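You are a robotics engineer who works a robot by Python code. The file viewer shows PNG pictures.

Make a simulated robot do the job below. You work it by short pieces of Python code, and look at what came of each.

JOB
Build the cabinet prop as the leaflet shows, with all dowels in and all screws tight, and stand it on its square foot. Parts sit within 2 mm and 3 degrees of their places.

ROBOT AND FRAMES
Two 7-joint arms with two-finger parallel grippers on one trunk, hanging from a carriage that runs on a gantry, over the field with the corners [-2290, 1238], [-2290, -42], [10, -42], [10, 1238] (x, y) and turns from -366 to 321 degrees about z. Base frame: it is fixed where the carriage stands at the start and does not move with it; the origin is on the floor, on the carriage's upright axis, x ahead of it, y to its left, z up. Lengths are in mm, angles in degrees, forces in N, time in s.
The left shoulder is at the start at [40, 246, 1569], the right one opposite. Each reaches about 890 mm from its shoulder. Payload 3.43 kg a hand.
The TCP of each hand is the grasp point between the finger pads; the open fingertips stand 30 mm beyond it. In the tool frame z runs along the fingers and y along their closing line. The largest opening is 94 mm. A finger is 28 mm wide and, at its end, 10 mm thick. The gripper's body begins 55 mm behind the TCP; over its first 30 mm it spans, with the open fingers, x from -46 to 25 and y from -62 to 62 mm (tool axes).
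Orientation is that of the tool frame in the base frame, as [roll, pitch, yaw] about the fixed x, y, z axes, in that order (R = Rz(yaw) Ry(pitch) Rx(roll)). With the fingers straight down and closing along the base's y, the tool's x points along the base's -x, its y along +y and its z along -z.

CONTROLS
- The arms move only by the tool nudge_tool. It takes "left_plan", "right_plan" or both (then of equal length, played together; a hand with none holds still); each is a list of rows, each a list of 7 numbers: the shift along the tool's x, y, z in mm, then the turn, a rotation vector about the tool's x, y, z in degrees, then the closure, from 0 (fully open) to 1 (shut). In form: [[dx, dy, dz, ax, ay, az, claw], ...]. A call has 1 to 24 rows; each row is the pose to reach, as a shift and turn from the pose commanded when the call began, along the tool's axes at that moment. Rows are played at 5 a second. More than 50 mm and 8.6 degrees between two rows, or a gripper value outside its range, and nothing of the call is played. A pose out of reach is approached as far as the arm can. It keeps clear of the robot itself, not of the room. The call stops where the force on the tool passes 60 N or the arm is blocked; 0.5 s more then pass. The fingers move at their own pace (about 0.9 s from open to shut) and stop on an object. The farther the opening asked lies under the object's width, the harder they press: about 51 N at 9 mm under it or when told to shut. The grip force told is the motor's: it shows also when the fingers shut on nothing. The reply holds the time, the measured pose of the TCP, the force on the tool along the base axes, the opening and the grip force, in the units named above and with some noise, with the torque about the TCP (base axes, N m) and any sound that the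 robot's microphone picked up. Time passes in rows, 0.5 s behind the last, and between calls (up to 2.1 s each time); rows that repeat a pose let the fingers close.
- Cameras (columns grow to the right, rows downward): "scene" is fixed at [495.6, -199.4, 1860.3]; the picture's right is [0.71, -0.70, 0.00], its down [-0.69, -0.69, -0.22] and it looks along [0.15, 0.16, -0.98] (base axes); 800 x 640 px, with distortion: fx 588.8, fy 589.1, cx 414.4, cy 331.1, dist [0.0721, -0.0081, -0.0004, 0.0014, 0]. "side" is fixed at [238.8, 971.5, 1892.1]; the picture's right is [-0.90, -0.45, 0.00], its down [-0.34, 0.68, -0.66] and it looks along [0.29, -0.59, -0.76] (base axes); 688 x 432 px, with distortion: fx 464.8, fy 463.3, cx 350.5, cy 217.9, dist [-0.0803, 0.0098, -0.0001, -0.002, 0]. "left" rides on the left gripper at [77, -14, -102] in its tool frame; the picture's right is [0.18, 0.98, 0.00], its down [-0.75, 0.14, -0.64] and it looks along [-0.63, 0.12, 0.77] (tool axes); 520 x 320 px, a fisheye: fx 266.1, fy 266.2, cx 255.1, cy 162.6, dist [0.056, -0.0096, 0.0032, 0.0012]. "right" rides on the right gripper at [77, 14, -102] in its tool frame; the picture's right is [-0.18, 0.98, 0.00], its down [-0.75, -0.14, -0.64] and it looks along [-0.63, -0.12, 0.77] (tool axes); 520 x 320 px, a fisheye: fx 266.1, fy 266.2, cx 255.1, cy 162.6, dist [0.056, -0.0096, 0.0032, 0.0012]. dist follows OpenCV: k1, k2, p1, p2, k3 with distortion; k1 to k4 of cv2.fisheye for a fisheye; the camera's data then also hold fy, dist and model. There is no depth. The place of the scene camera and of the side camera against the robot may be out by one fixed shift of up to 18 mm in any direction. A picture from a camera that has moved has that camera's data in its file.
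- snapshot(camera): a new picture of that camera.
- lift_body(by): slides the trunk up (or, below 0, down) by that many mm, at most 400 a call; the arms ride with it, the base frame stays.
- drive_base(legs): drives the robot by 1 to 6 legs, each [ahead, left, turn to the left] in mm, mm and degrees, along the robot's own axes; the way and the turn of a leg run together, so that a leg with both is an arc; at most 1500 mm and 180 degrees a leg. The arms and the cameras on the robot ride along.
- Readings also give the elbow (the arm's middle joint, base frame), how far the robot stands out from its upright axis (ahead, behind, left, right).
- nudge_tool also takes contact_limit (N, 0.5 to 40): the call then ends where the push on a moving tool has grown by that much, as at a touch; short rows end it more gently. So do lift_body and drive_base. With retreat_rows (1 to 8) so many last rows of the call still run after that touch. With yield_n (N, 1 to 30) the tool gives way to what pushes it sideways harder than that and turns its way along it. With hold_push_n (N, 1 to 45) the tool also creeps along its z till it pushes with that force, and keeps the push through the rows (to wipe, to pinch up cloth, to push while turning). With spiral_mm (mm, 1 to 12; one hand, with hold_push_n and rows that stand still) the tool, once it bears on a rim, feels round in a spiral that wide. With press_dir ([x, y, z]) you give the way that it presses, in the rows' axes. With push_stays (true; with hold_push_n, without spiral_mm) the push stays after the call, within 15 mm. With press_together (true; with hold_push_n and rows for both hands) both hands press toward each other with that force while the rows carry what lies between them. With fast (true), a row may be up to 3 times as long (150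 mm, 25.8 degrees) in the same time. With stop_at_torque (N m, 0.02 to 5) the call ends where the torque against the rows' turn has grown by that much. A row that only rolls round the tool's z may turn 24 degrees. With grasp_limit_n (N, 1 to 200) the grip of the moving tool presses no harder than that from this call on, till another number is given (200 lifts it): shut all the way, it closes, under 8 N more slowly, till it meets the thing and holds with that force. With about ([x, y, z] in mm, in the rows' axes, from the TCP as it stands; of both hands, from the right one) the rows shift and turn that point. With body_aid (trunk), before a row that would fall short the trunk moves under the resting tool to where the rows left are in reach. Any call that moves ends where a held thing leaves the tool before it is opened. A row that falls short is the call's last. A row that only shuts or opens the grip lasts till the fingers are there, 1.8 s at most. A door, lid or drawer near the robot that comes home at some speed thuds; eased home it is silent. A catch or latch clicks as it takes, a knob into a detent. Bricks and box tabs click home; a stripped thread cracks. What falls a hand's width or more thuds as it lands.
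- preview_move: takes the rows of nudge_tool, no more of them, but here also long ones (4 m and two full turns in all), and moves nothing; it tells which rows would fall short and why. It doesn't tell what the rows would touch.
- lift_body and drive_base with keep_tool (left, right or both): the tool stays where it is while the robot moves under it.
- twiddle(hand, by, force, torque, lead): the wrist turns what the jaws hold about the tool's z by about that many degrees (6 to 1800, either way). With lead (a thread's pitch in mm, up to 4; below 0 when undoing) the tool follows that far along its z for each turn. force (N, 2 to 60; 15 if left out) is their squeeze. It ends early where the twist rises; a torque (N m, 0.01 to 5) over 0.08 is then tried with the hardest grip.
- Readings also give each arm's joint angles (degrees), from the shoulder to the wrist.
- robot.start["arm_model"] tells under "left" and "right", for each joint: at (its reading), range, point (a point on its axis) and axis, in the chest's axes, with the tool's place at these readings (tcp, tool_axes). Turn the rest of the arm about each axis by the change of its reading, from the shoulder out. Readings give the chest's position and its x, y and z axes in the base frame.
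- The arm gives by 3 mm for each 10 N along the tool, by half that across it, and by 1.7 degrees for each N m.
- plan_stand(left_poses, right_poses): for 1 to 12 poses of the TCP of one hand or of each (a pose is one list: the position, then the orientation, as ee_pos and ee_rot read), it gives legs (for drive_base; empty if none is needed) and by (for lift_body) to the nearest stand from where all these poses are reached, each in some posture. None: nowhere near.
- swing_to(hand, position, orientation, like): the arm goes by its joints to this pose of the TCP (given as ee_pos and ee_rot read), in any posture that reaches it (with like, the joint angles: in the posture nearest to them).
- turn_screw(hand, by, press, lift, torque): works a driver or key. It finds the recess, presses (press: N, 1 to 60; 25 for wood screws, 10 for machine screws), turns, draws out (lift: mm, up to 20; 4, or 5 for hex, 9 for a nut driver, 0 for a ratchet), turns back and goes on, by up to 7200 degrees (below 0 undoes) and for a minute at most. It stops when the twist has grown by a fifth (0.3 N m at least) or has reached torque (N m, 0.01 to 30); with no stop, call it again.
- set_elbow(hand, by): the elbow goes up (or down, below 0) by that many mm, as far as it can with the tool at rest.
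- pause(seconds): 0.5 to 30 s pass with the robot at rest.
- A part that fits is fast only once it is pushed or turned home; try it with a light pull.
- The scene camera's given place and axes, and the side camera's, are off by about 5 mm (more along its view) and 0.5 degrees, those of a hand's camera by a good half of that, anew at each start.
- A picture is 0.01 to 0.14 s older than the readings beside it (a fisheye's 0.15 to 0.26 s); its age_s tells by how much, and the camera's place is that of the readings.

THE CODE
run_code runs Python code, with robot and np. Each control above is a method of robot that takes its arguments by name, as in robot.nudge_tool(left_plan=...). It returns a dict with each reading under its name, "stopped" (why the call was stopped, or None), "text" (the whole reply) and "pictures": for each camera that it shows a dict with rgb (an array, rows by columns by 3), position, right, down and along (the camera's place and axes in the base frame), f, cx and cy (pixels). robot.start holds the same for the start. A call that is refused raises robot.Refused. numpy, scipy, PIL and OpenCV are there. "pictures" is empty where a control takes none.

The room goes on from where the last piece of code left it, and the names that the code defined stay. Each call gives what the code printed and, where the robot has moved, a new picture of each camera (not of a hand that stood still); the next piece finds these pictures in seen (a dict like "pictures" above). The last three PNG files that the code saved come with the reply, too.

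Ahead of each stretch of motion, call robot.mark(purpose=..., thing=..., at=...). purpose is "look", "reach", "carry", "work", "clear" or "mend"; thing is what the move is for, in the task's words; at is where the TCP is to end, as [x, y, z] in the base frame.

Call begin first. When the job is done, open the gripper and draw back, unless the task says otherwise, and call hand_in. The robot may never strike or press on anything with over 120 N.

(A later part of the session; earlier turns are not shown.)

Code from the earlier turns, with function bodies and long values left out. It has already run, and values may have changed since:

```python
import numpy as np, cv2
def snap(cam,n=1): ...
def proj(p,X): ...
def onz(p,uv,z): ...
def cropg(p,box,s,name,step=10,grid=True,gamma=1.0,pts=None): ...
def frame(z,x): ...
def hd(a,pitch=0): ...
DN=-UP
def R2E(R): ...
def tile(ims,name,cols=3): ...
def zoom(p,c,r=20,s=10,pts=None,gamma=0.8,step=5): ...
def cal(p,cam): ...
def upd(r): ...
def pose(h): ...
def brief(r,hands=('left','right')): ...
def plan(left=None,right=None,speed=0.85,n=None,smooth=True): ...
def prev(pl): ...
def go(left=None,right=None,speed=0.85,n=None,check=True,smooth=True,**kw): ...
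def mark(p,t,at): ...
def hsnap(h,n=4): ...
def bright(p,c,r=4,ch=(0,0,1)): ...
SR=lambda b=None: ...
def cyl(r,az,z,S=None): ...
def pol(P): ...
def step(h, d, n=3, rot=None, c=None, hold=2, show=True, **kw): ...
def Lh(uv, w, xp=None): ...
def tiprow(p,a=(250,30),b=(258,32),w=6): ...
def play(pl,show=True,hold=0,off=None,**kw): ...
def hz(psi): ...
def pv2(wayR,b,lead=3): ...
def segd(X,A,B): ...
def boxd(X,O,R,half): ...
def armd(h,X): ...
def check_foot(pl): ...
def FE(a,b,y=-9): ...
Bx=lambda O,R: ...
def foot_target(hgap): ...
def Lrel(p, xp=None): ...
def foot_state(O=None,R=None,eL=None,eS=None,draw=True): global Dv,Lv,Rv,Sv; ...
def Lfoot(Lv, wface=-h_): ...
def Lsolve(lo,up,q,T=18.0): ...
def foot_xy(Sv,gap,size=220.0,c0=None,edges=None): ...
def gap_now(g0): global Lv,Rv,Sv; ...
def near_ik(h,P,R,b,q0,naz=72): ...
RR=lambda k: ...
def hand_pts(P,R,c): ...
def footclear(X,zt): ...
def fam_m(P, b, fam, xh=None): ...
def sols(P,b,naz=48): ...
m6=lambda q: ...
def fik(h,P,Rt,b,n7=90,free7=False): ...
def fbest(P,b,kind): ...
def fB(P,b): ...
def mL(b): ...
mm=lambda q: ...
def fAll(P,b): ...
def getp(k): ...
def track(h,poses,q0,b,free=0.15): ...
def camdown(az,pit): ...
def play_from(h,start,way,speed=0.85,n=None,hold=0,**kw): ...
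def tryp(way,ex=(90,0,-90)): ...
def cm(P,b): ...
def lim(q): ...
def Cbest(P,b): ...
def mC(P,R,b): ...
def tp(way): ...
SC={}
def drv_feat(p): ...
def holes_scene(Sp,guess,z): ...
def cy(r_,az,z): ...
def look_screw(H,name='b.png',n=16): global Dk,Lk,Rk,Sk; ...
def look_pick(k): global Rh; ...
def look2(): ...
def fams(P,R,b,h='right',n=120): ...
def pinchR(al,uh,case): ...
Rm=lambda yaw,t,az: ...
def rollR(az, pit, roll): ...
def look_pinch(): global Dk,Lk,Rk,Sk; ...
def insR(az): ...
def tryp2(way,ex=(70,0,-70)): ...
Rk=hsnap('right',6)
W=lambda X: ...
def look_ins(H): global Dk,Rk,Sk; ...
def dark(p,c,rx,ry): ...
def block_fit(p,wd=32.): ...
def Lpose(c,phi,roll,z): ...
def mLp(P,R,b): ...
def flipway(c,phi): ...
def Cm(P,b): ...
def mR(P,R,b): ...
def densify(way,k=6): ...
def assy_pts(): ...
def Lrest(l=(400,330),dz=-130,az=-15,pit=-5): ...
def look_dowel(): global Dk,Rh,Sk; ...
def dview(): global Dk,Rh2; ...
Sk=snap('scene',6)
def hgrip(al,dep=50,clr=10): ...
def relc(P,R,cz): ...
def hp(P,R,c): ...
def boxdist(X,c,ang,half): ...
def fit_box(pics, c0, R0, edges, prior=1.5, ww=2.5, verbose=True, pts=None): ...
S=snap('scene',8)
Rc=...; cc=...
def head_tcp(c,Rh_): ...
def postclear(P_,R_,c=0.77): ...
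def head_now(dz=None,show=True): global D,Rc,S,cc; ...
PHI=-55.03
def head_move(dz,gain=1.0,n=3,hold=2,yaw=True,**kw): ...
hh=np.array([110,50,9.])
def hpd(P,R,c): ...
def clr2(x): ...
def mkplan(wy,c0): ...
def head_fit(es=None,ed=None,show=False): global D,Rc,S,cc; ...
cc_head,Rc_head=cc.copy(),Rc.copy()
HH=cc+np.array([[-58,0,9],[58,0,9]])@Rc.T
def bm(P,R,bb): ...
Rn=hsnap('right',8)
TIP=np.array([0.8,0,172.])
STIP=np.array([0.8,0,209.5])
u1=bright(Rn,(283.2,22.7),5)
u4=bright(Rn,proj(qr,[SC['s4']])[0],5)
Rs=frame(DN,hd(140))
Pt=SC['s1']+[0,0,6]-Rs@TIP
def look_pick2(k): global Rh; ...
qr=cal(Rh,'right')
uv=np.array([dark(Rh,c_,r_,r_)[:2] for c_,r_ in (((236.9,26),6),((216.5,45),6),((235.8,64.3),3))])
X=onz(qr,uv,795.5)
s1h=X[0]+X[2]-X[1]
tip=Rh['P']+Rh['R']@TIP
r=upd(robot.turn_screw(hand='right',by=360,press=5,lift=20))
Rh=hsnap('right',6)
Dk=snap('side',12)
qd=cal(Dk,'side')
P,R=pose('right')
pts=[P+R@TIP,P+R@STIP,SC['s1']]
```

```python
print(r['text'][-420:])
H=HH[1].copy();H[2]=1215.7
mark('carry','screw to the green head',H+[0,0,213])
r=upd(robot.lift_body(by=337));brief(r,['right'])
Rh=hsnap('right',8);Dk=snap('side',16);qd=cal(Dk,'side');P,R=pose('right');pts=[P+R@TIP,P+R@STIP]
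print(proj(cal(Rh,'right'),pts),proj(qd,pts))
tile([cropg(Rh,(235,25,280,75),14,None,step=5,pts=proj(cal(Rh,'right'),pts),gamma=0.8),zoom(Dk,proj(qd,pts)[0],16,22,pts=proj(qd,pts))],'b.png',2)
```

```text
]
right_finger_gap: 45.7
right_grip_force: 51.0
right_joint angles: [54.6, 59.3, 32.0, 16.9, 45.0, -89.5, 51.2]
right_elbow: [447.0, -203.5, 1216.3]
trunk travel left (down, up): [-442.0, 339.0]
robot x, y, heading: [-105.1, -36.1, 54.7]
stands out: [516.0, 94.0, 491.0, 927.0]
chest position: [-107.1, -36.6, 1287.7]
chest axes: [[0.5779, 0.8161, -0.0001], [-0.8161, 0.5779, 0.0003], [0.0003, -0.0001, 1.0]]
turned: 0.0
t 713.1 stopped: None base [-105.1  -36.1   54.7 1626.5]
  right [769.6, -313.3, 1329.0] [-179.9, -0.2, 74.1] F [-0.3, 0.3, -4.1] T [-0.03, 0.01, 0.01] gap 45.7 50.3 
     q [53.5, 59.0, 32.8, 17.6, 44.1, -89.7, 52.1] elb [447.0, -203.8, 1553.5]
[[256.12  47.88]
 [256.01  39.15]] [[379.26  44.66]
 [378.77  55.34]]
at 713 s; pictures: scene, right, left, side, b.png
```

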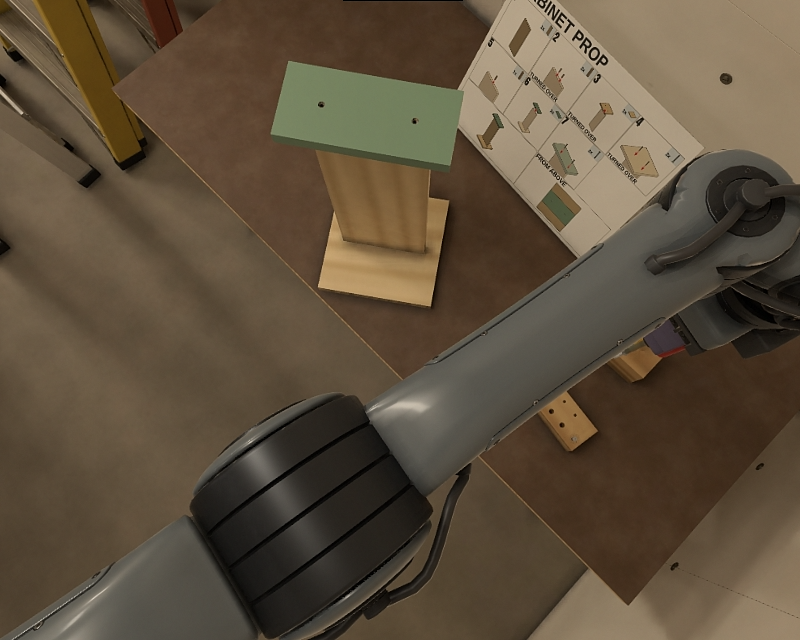

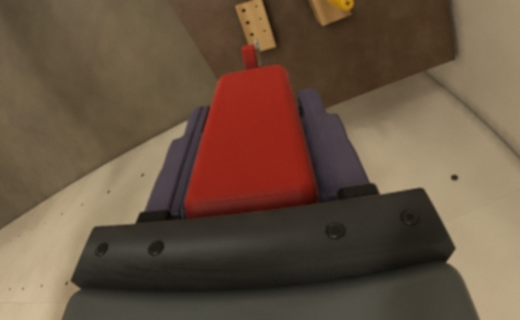

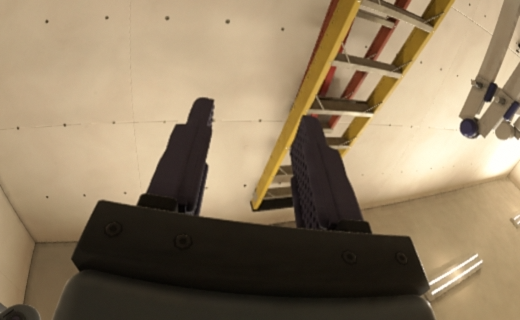

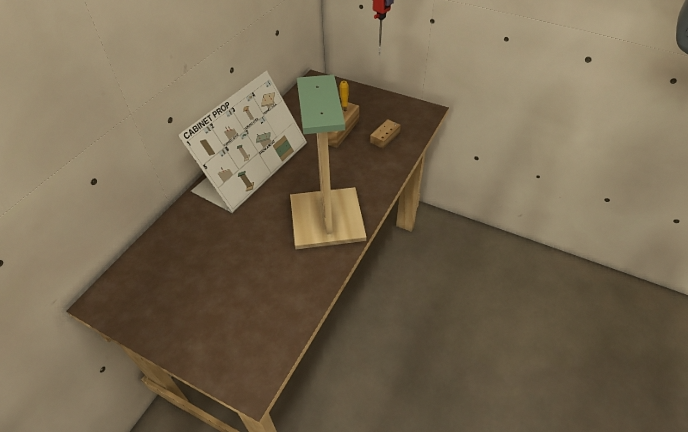

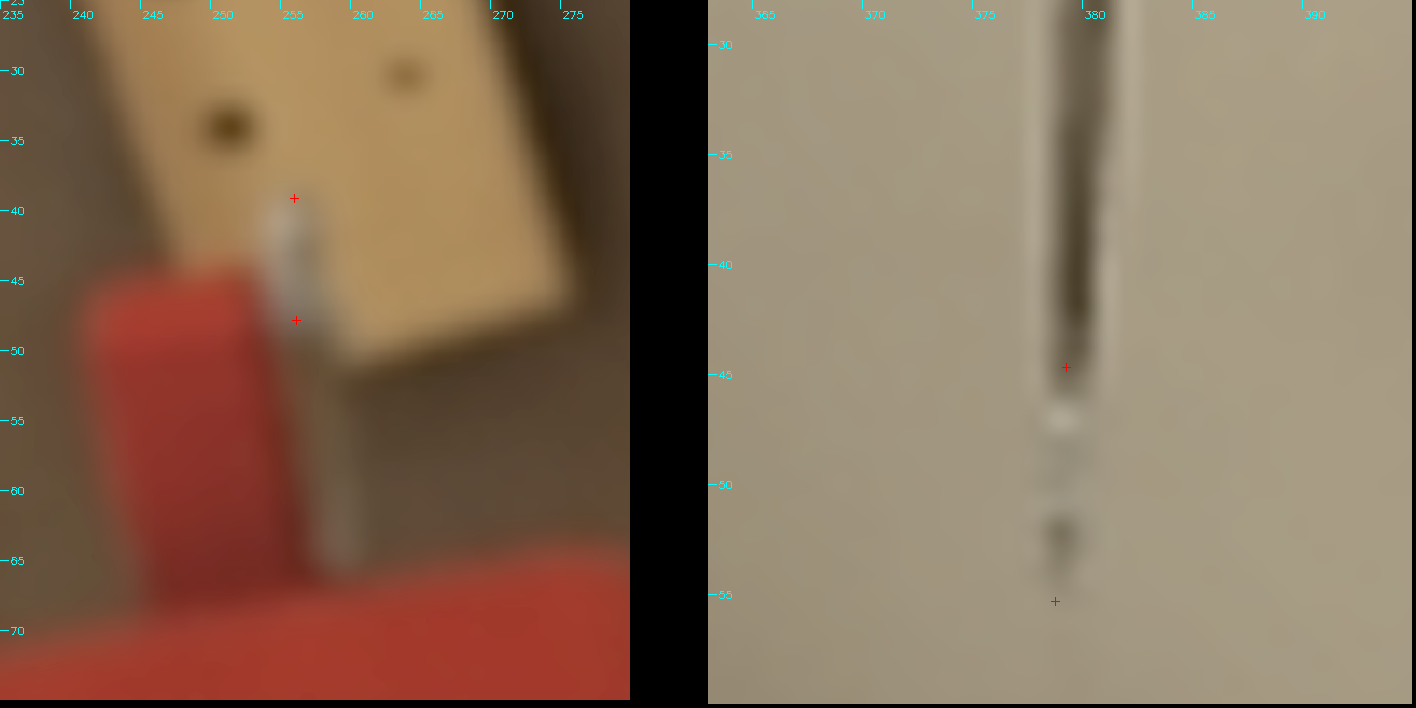

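```python
Rs=frame(DN,hd(135));Pt=H+[0,0,6]-Rs@STIP
print(pol(pose('right')[0]),pol(Pt))
wy=[(cyl(680,-2,1415),frame(DN,hd(98)),1.0),(cyl(690,9,1446),frame(DN,hd(122)),1.0),(Pt+[0,-8,8],Rs,1.0),(Pt,Rs,1.0)]
pl=plan(right=wy,speed=0.75);t=prev(pl);print(len(pl['right']),t)
print([np.round(boxdist((a+b_@STIP)[None],cc_head,PHI,hh)) for a,b_,c in pl['right']])
def look_s(H):
    global Rk,Sk,Dk
    Rk=hsnap('right',10);Sk=snap('scene',10);Dk=snap('side',16)
    P,R=Rk['P'],Rk['R'];tip=P+R@STIP;print('P',P,R2E(R),'tip-H',tip-H)
    ims=[]
    for p,cam,rr,s in ((Rk,'right',16,20),(Sk,'scene',16,20),(Dk,'side',16,20)):
        q=cal(p,cam);uv=proj(q,[H,tip,P+R@TIP]);print(cam,np.round(uv,2).tolist())
        ims.append(zoom(p,(uv[0]+uv[1])/2+([0,-4] if cam!='right' else [0,4]),rr,s,pts=uv,gamma=0.9))
    tile(ims,'b.png',3)
if 'every row is in reach' in t:
    r=play(pl,hold=2);look_s(H)
```

```text
(np.float64(671.8860533657581), np.float64(-14.442765211536106)) (np.float64(697.4146559505632), np.float64(17.272260767945987))
13 every row is in reach
[np.float64(300.0), np.float64(274.0), np.float64(243.0), np.float64(211.0), np.float64(178.0), np.float64(145.0), np.float64(113.0), np.float64(81.0), np.float64(52.0), np.float64(26.0), np.float64(18.0), np.float64(14.0), np.float64(6.0)]
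t 716.3 stopped: None base [-105.1  -36.1   54.7 1626.5]
  right [785.4, 63.9, 1432.2] [-180.0, 0.2, 135.2] F [-0.8, -0.3, -4.0] T [-0.01, 0.02, 0.01] gap 45.7 51.2 
     q [81.2, 35.6, 3.7, 13.1, 12.4, -96.0, 51.5] elb [436.9, -37.0, 1615.9]
  * left_mean force : [-0.04, 0.33, -0.08]
  * right_mean force : [0.02, 0.26, -3.52]
  * right joints allow a turn about the tool's z of : [120.0, -240.0]
P [ 785.4   63.9 1432.2] [180.0, 0.200000000000013, 135.2] tip-H [1.01 2.03 7.  ]
right [[254.21, 38.71], [255.93, 39.23], [256.02, 47.95]]
scene [[414.66, 120.43], [414.08, 115.49], [414.08, 96.46]]
side [[316.76, 86.33], [315.89, 84.31], [315.08, 71.56]]
at 716 s; pictures: scene, right, side, b.png
```

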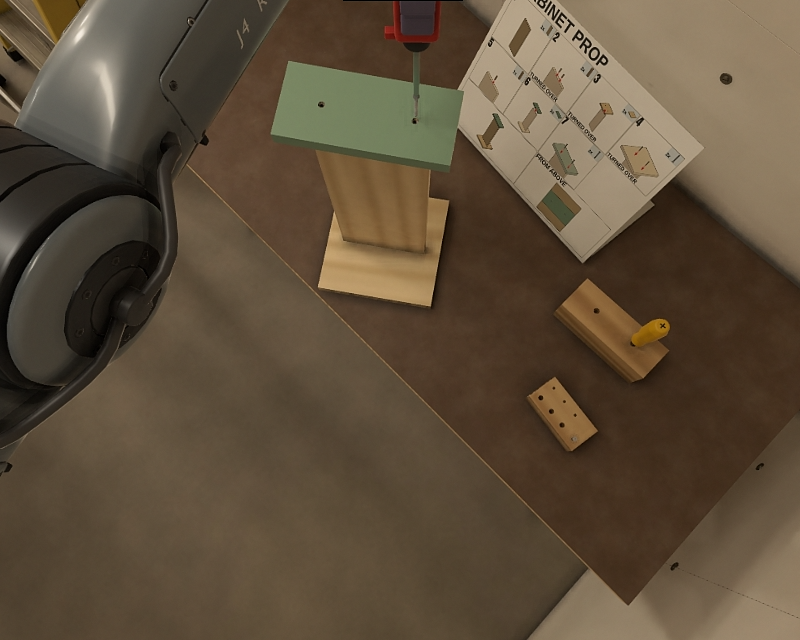

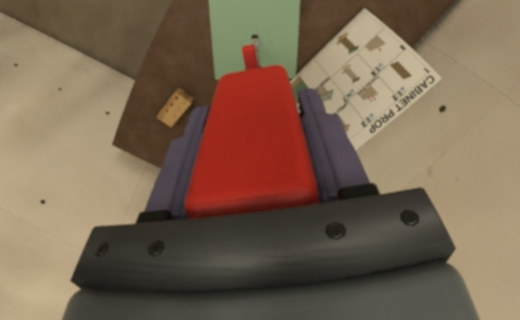

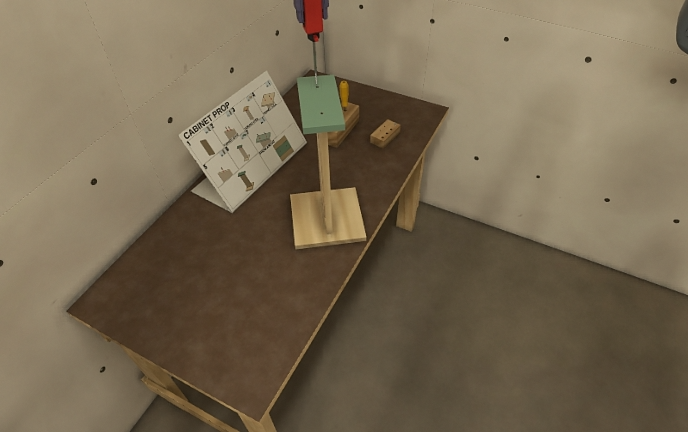

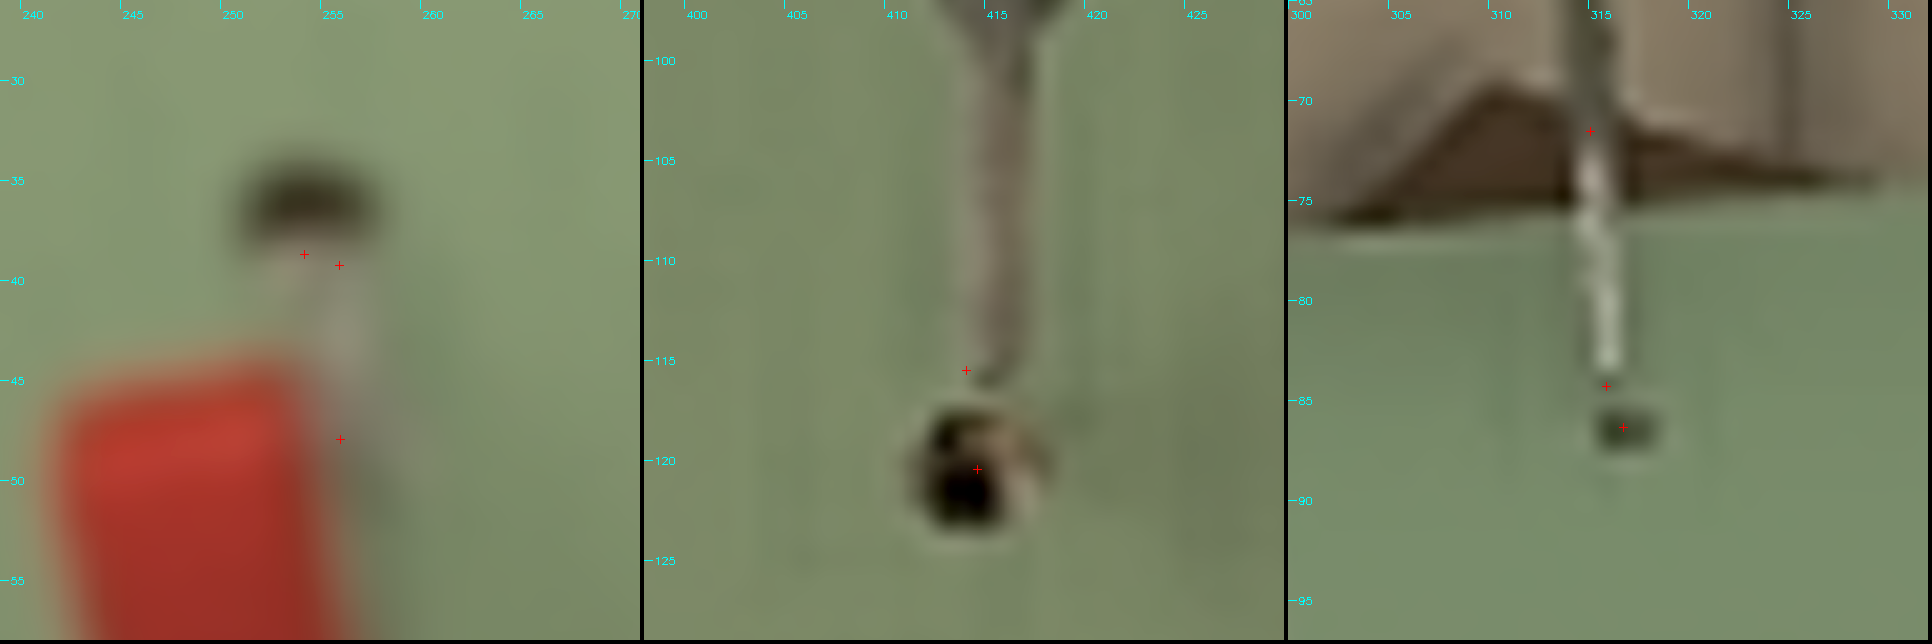

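```python
STIP=np.array([-0.6,0,209.5]);TIP=np.array([-0.6,0,172.])
r=step('right',[-1.9,-0.8,-5],n=3,hold=2);look_s(H)
```

```text
t 717.4 stopped: None base [-105.1  -36.1   54.7 1626.5]
  right [783.8, 60.2, 1426.3] [-179.9, 0.1, 135.2] F [-0.8, 0.9, -2.7] T [0.01, -0.01, 0.02] gap 45.7 51.2 
     q [78.5, 35.2, 4.4, 16.5, 16.9, -97.4, 47.4] elb [438.3, -34.3, 1601.3]
  * left_mean force : [0.53, -0.29, 0.14]
  * right_mean force : [0.03, -0.25, -3.19]
  * right joints allow a turn about the tool's z of : [120.0, -250.0]
P [ 783.8   60.2 1426.3] [-179.9, 0.1000000000000065, 135.2] tip-H [-0.12 -2.65  1.1 ]
right [[257.23, 38.57], [255.82, 40.58], [255.92, 49.47]]
scene [[414.66, 120.43], [416.14, 121.4], [416.3, 102.8]]
side [[316.76, 86.33], [317.28, 85.47], [316.47, 72.81]]
at 717 s; pictures: scene, right, side, b.png
```

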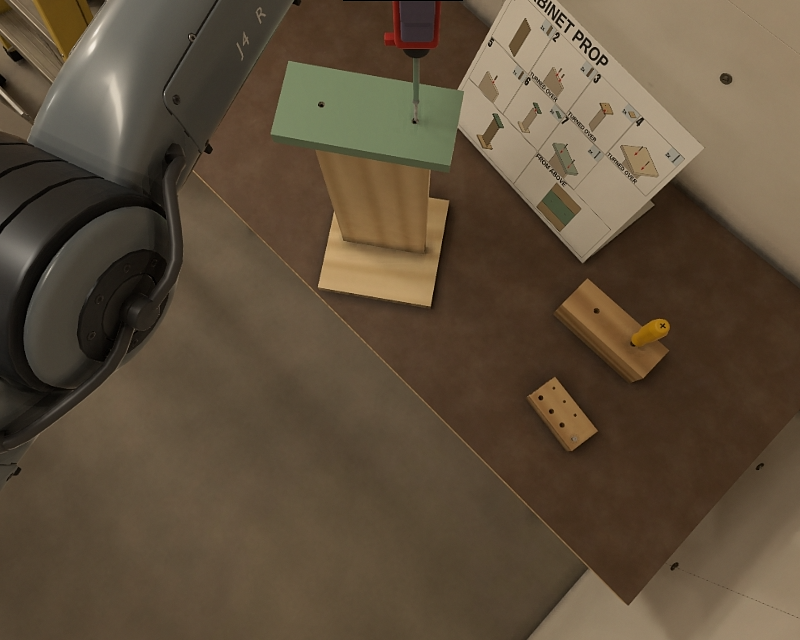

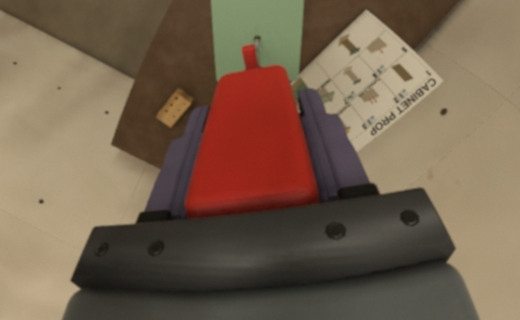

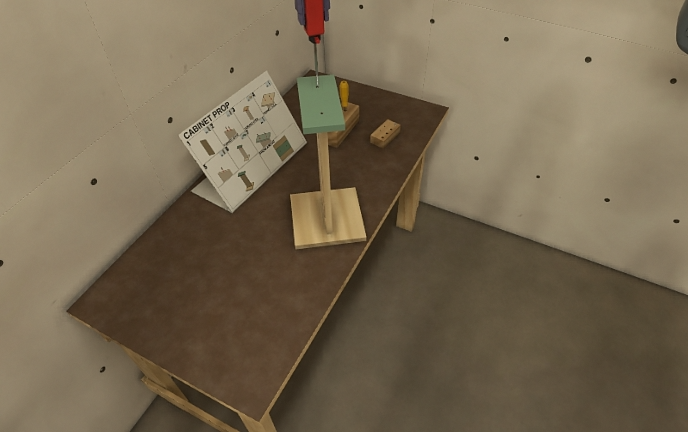

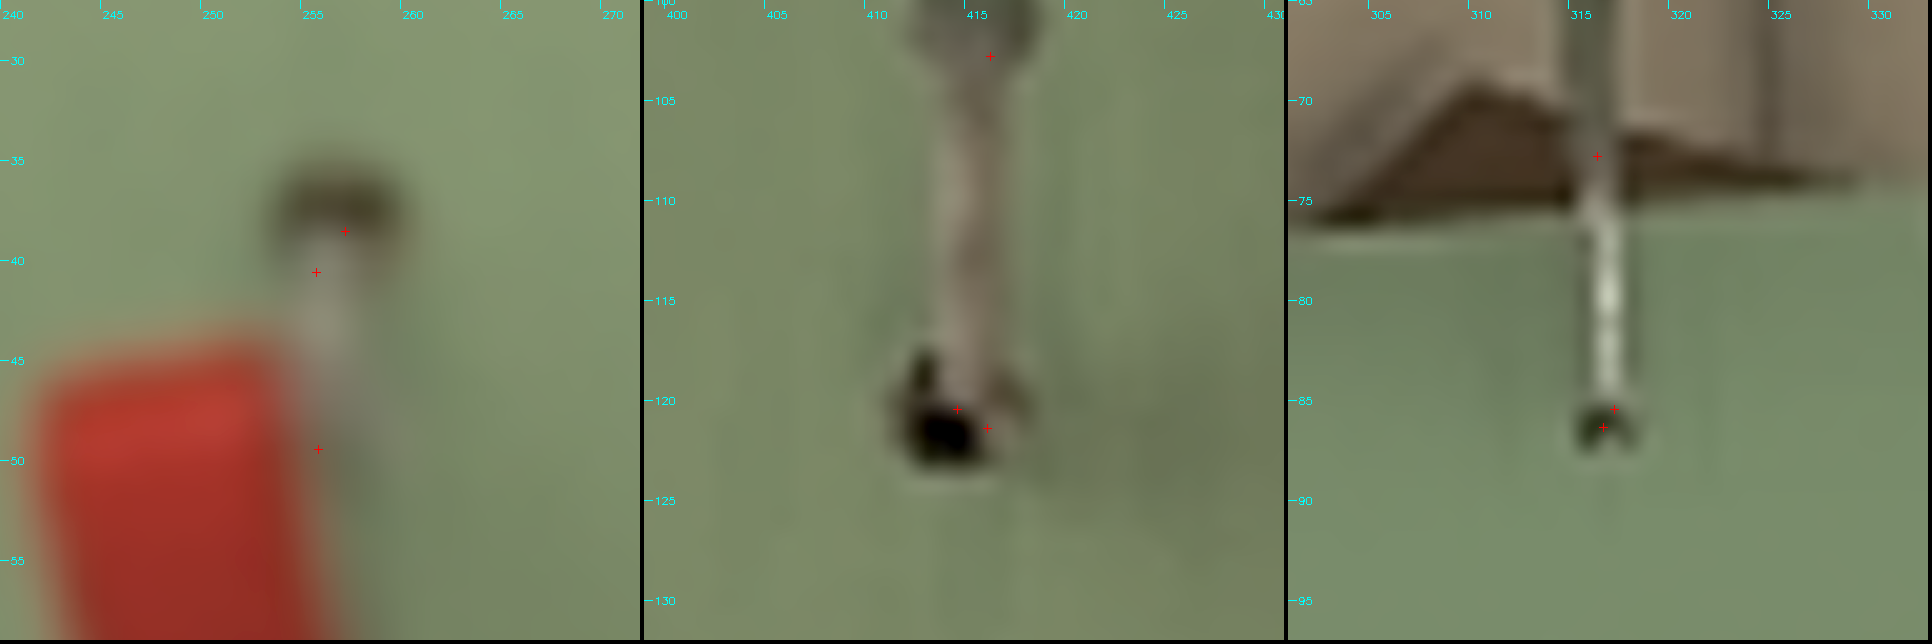

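```python
mark('work','first screw of the green head',H+[0,0,170])
P,R=pose('right');dl=np.array([-0.2,0.55,0])
rows=[(P+dl*min(1,d/1.5)+[0,0,-d],R,1.0) for d in (1,2.5,4,6,8.5,11,14,16.5,18.5,18.5)]
r=play({'right':rows},contact_limit=2.5);look_s(H)
```

```text
t 719.6 stopped: None base [-105.1  -36.1   54.7 1626.5]
  right [782.8, 62.1, 1408.4] [-179.9, 0.2, 135.2] F [-0.7, 0.2, -3.3] T [0.0, 0.02, -0.04] gap 45.7 51.0 
     q [76.2, 34.7, 5.7, 17.4, 18.4, -96.4, 46.2] elb [435.9, -34.6, 1590.3]
  * right joints allow a turn about the tool's z of : [130.0, -250.0]
P [ 782.8   62.1 1408.4] [-179.9, 0.2000000000000003, 135.2] tip-H [ -0.86  -1.01 -16.8 ]
right [[257.28, 43.93], [256.06, 40.46], [256.18, 49.35]]
scene [[414.66, 120.43], [414.69, 129.1], [414.71, 111.41]]
side [[316.76, 86.33], [317.59, 91.72], [316.8, 79.33]]
at 720 s; pictures: scene, right, side, b.png
```

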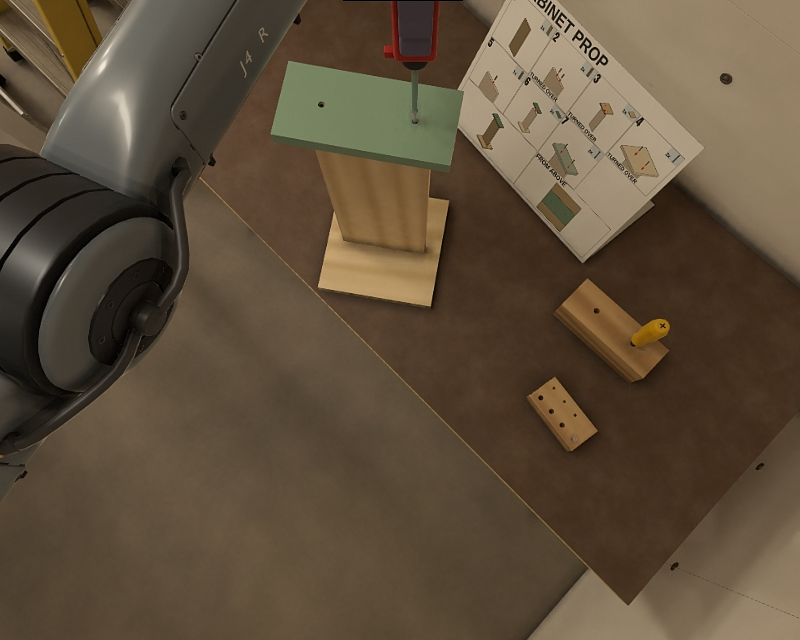

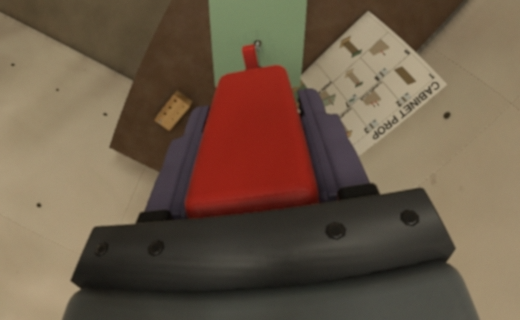

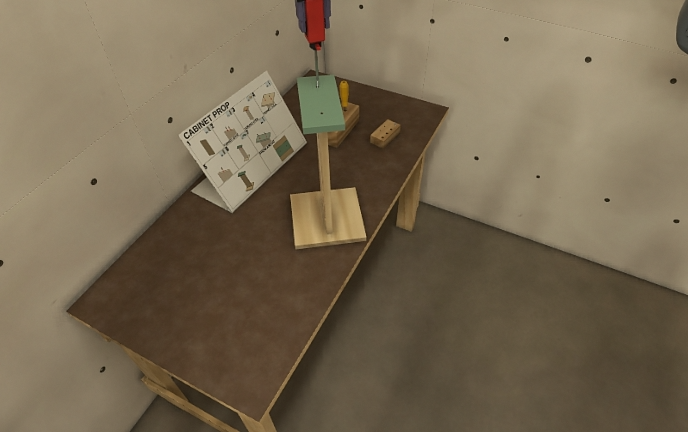

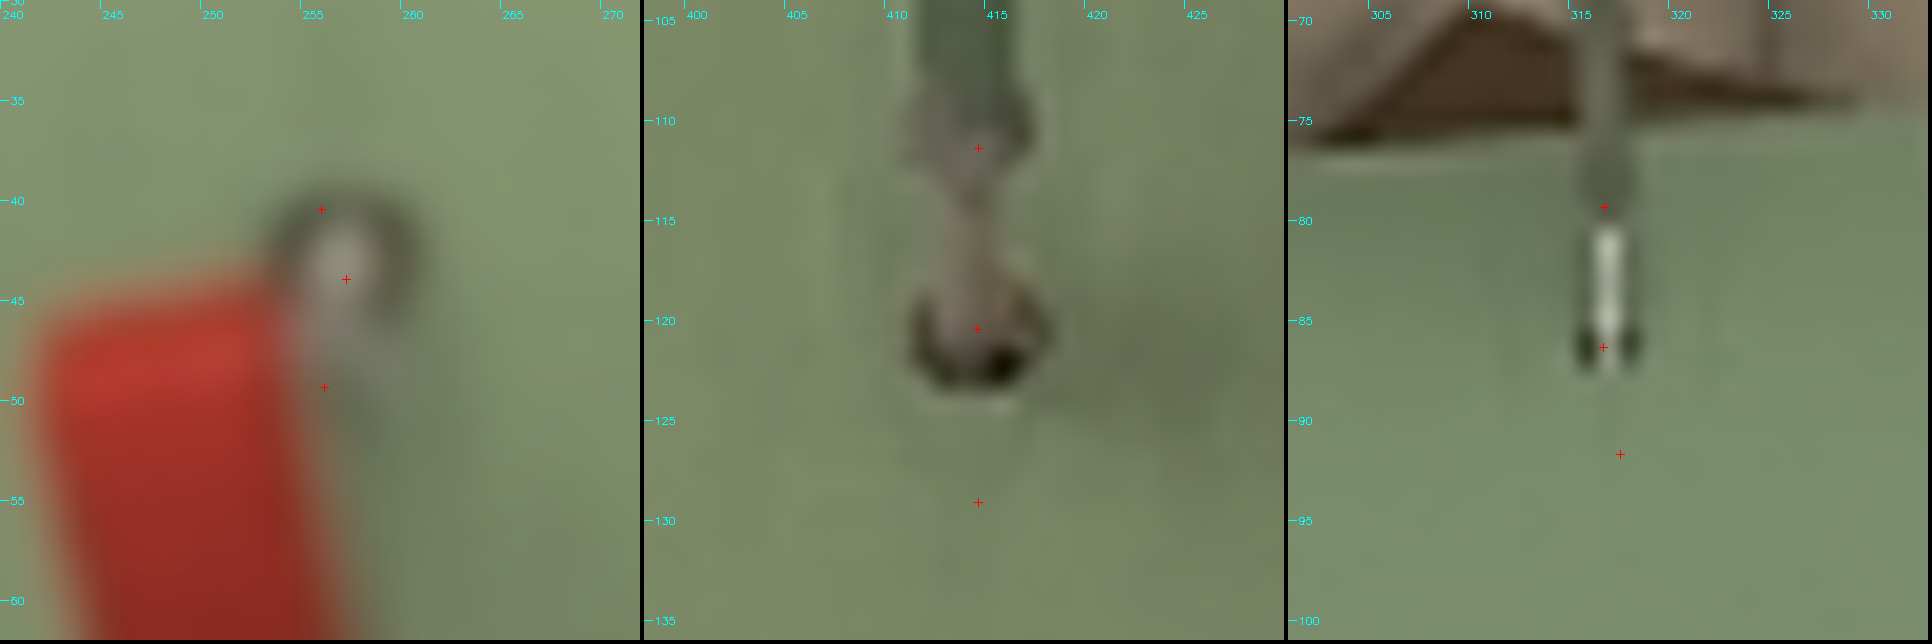

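```python
r=upd(robot.turn_screw(hand='right',by=7200,press=28,lift=4));brief(r,['right'])
print(r['text'][-400:]);print('TCP above surface',pose('right')[0][2]-H[2])
look_s(H)
```

```text
t 745.2 stopped: the driver has come to a stand: the screw is home, or wants a harder push base [-105.1  -36.1   54.7 1626.5]
  right [782.7, 61.9, 1386.5] [179.3, 0.4, 136.7] F [0.4, 1.0, -3.5] T [0.09, -0.07, 0.03] gap 45.7 51.5 
     q [73.9, 34.1, 7.8, 17.6, 20.6, -93.8, 42.6] elb [433.8, -30.8, 1579.7]
  * turned : 0.0
6, -93.8, 42.6]
right_elbow: [433.8, -30.8, 1579.7]
trunk travel left (down, up): [-779.0, 2.0]
robot x, y, heading: [-105.1, -36.1, 54.7]
stands out: [648.0, 94.0, 491.0, 720.0]
chest position: [-106.4, -36.5, 1626.5]
chest axes: [[0.5779, 0.8161, -0.0002], [-0.8161, 0.5779, 0.0002], [0.0003, 0.0, 1.0]]
turned: 0.0
stopped: the driver has come to a stand: the screw is home, or wants a harder push
TCP above surface 170.79999999999995
P [ 782.7   61.9 1386.5] [179.3, 0.4000000000000006, 136.70000000000002] tip-H [  1.61   0.43 -38.68]
right [[255.25, 49.21], [256.18, 40.41], [256.28, 49.28]]
scene [[414.66, 120.43], [415.18, 136.59], [415.13, 120.25]]
side [[316.76, 86.33], [316.95, 98.77], [316.36, 86.67]]
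at 745 s; pictures: scene, right, side, b.png
```

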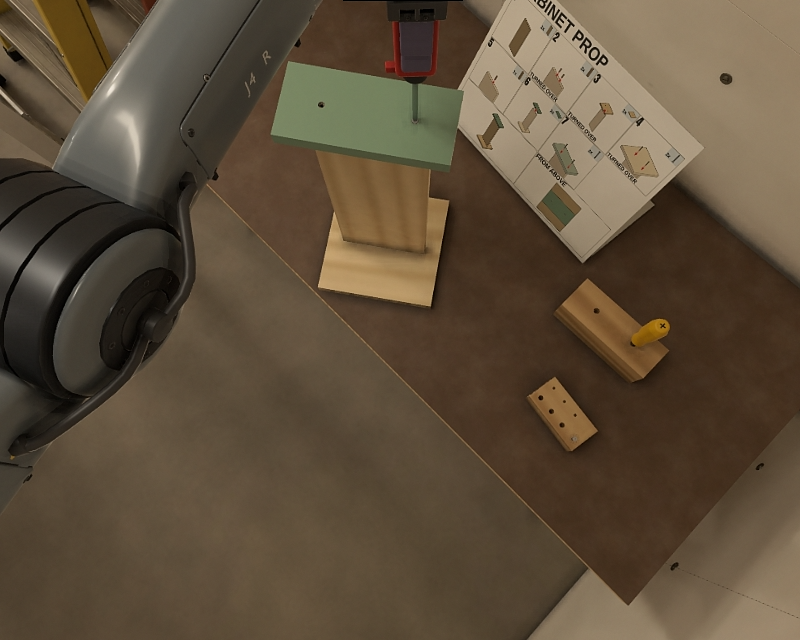

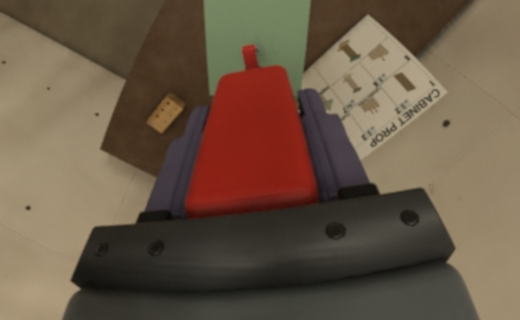

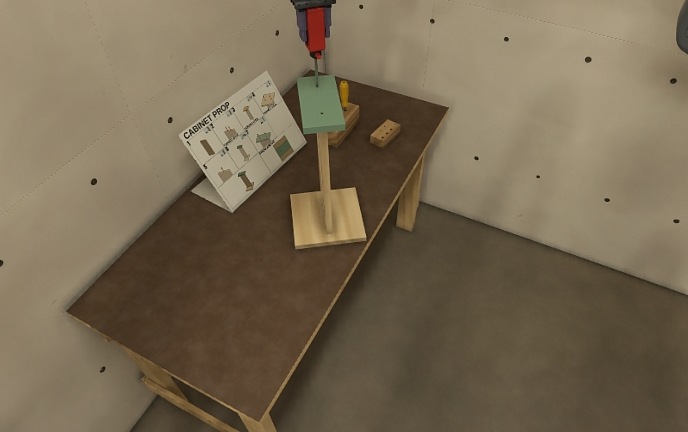

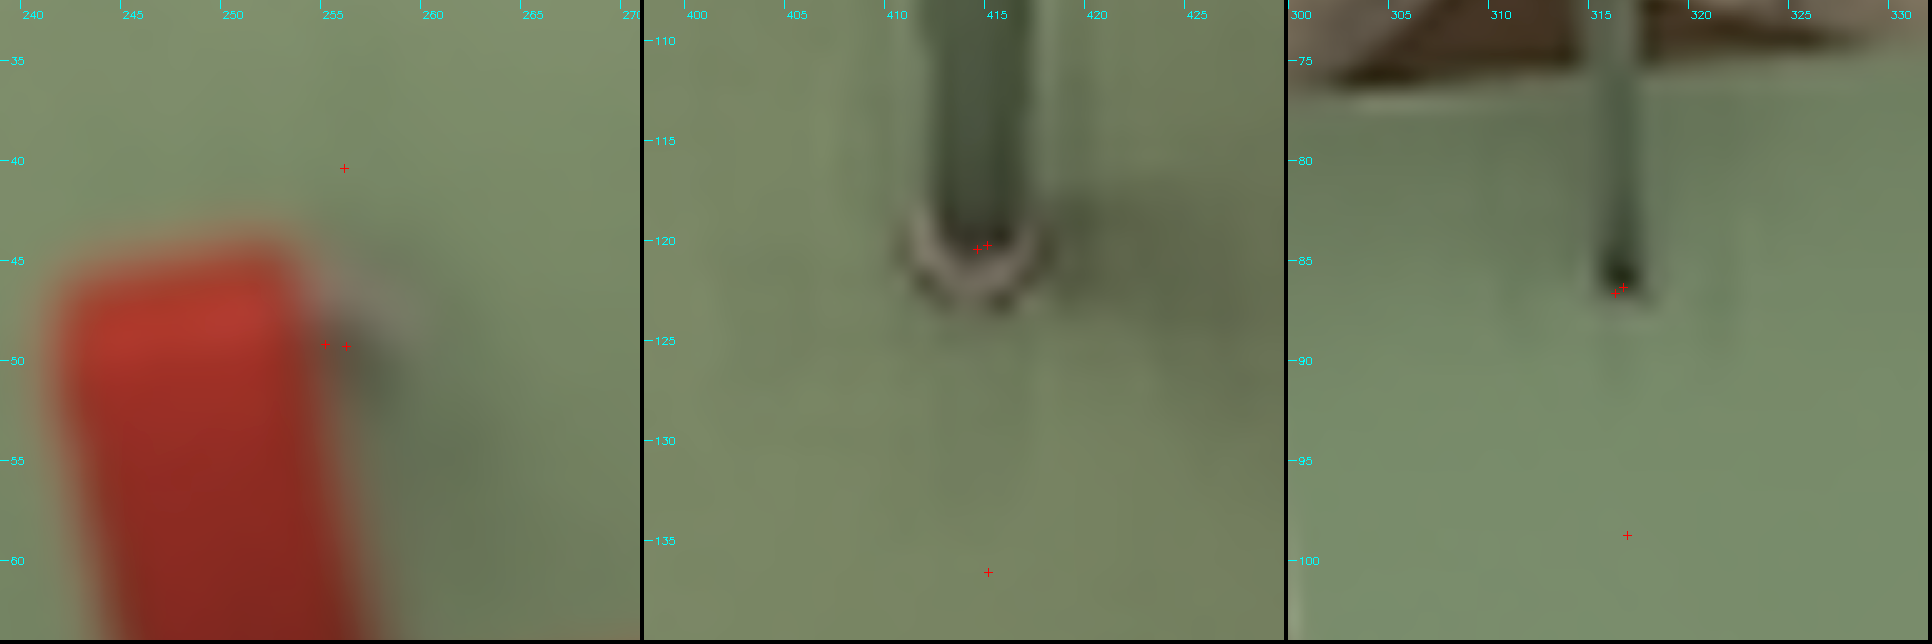

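```python
P,R=pose('right');dz=240
SC['s4']=np.array([725.5,-396.7,804.5])
Rs=frame(DN,hd(140));Pt=SC['s4']+[0,0,7]-Rs@TIP
mark('reach','last screw in the block',Pt)
wy=[(P+[0,0,22],R,1.0),(cyl(690,6,1412),Rs,1.0),(cyl(672,-10,1335),Rs,1.0),(Pt+[0,0,dz],Rs,1.0)]
pl=plan(right=wy,speed=0.85);t=prev(pl);print(len(pl['right']),t)
print([int(boxdist((a+b_@TIP)[None],cc_head,PHI,hh)) for a,b_,c in pl['right']],np.round([x[0] for x in pl['right'][:3]]))
if 'every row is in reach' in t:
    r=play(pl)
    P,R=pose('right')
    head_fit([(4,5,.05,.2),(4,5,.88,.98),(0,1,.05,.95),(1,2,.05,.5),(2,3,.05,.95),(3,0,.05,.95)],[(0,1,.05,.35),(2,3,.05,.95),(3,0,.1,.9),(1,2,.5,.95),(7,4,.05,.3),(7,4,.72,.95)])
    HH=cc+np.array([[-58,0,9],[58,0,9]])@Rc.T;print(HH)
    qs=cal(S,'scene');tile([zoom(S,proj(qs,[h])[0],10,20,pts=proj(qs,[h])) for h in HH],'a.png',2)
    r=upd(robot.lift_body(by=float(Pt[2]-P[2])));brief(r,['right'])
    look_pick2('s4')
```

```text
15 every row is in reach
[15, 22, 26, 53, 87, 122, 158, 193, 229, 265, 302, 338, 374, 402, 416] [[ 783.   62. 1403.]
 [ 789.   36. 1411.]
 [ 797.   -5. 1412.]]
t 748.7 stopped: None base [-105.1  -36.1   54.7 1626.5]
  right [723.7, -396.3, 1222.7] [-179.8, -0.1, 139.8] F [0.7, 0.1, -3.0] T [0.0, -0.02, -0.01] gap 45.7 51.0 
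     q [25.3, 55.2, 62.7, 25.8, 25.1, -84.3, -4.9] elb [408.5, -249.9, 1477.6]
  * right joints allow a turn about the tool's z of : [180.0, -220.0]
c [ 751.31  109.61 1206.82] yaw -55.09 slope u -0.16 v -0.25 bias 0.16
   [(0, 4, 5, 0.22, 0.49), (0, 4, 5, -0.04, 0.16), (0, 0, 1, -0.03, 0.12), (0, 1, 2, 0.04, 0.11), (0, 2, 3, -0.02, 0.1), (0, 3, 0, 0.04, 0.05), (1, 0, 1, -0.01, 0.15), (1, 2, 3, -0.0, 0.11), (1, 3, 0, -0.01, 0.11), (1, 1, 2, 0.02, 0.13), (1, 7, 4, -0.03, 0.14), (1, 7, 4, 0.25, 0.36)] []
hole-HT  w 0.13 n -0.07 z 0.22
[[ 718.17  157.17 1215.99]
 [ 784.55   62.04 1215.66]]
t 752.1 stopped: None base [-105.1  -36.1   54.7 1388.9]
  right [725.4, -396.5, 985.3] [-179.8, -0.1, 140.2] F [0.1, -0.1, -3.4] T [-0.02, 0.0, 0.0] gap 45.7 50.8 
     q [25.1, 55.1, 62.7, 26.1, 24.1, -84.5, -4.3] elb [405.4, -245.3, 1238.7]
tip [ 725.25 -397.15  813.3 ] tip-screw [-0.25 -0.45  8.8 ] [-179.8, -0.09999999999999377, 140.2]
[[256.95  46.96]
 [256.48  49.41]
 [256.49  55.12]] [[394.96 122.84]
 [395.23 120.93]
 [395.59 116.65]]
at 752 s; pictures: scene, right, left, side, a.png, b.png
```

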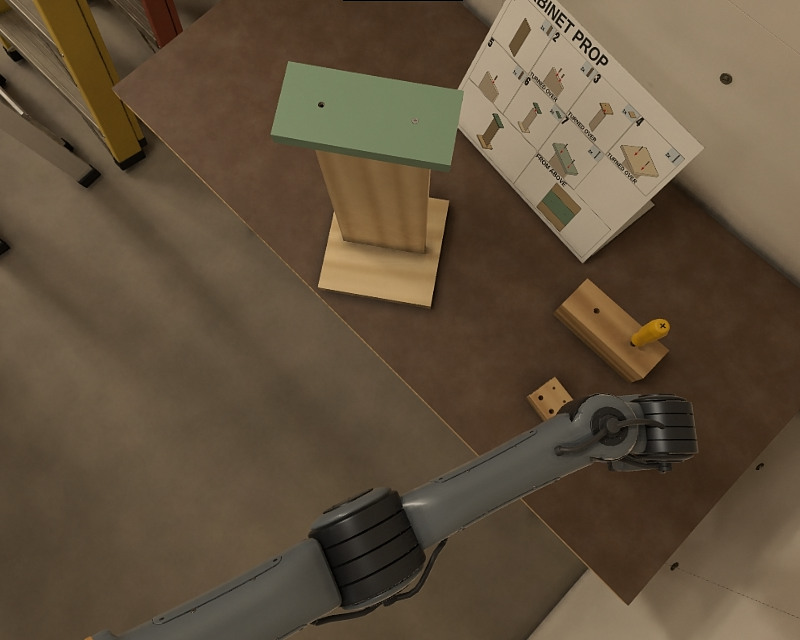

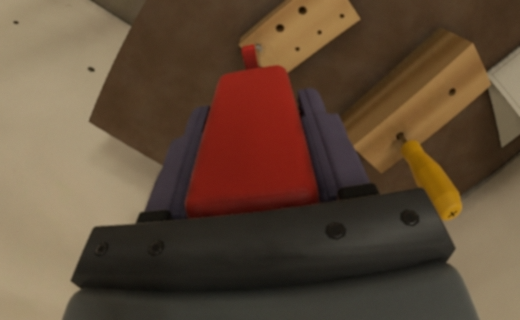

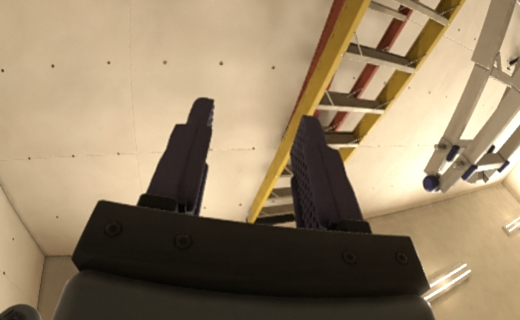

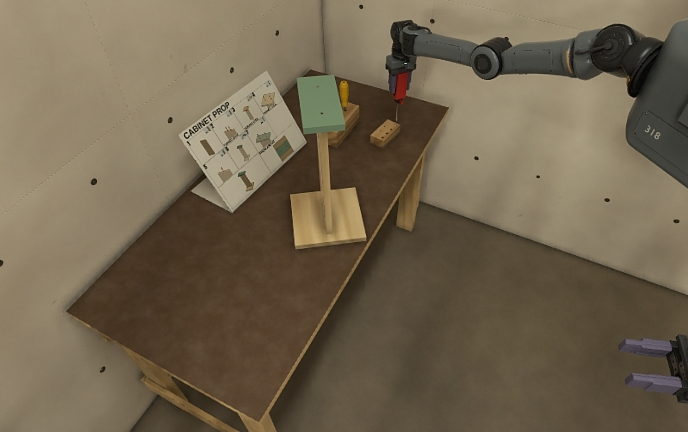

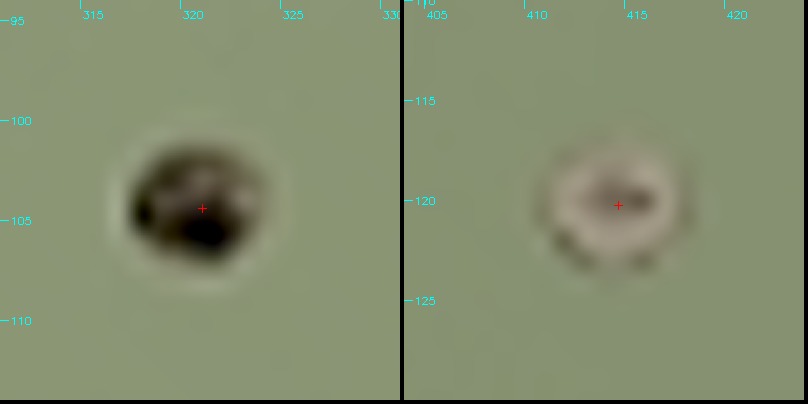

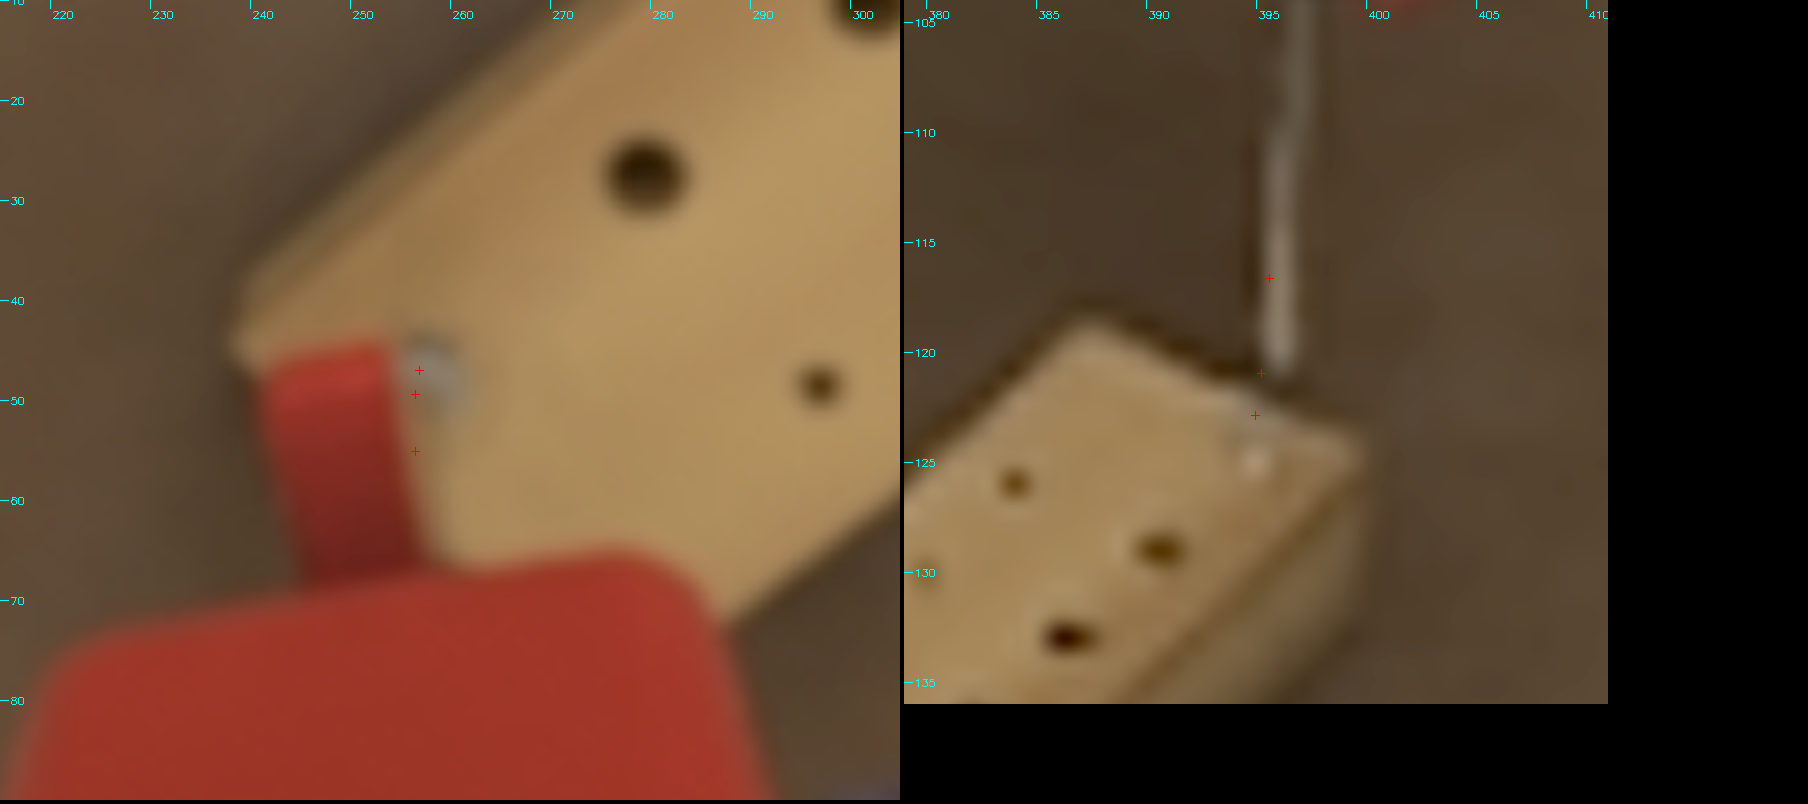

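```python
TIP=np.array([0.4,0,172.])
r=step('right',[2.3,0.3,-4.0],n=3,hold=1)
look_pick2('s4')
```

```text
t 753.0 stopped: None base [-105.1  -36.1   54.7 1388.8]
  right [725.6, -395.0, 979.6] [-179.7, -0.1, 140.3] F [-0.2, -0.7, -2.9] T [0.0, -0.01, -0.04] gap 45.7 51.1 
     q [26.2, 56.3, 62.4, 22.7, 22.0, -82.4, -2.5] elb [409.6, -251.9, 1247.5]
  * right joints allow a turn about the tool's z of : [180.0, -220.0]
tip [ 724.49 -395.25  807.6 ] tip-screw [-1.01  1.45  3.1 ] [-179.69999999999996, -0.1000000000000065, 140.30000000000004]
[[255.85  49.09]
 [255.99  48.25]
 [255.94  53.88]] [[394.96 122.84]
 [395.12 122.47]
 [395.48 118.2 ]]
at 753 s; pictures: scene, right, side, b.png
```

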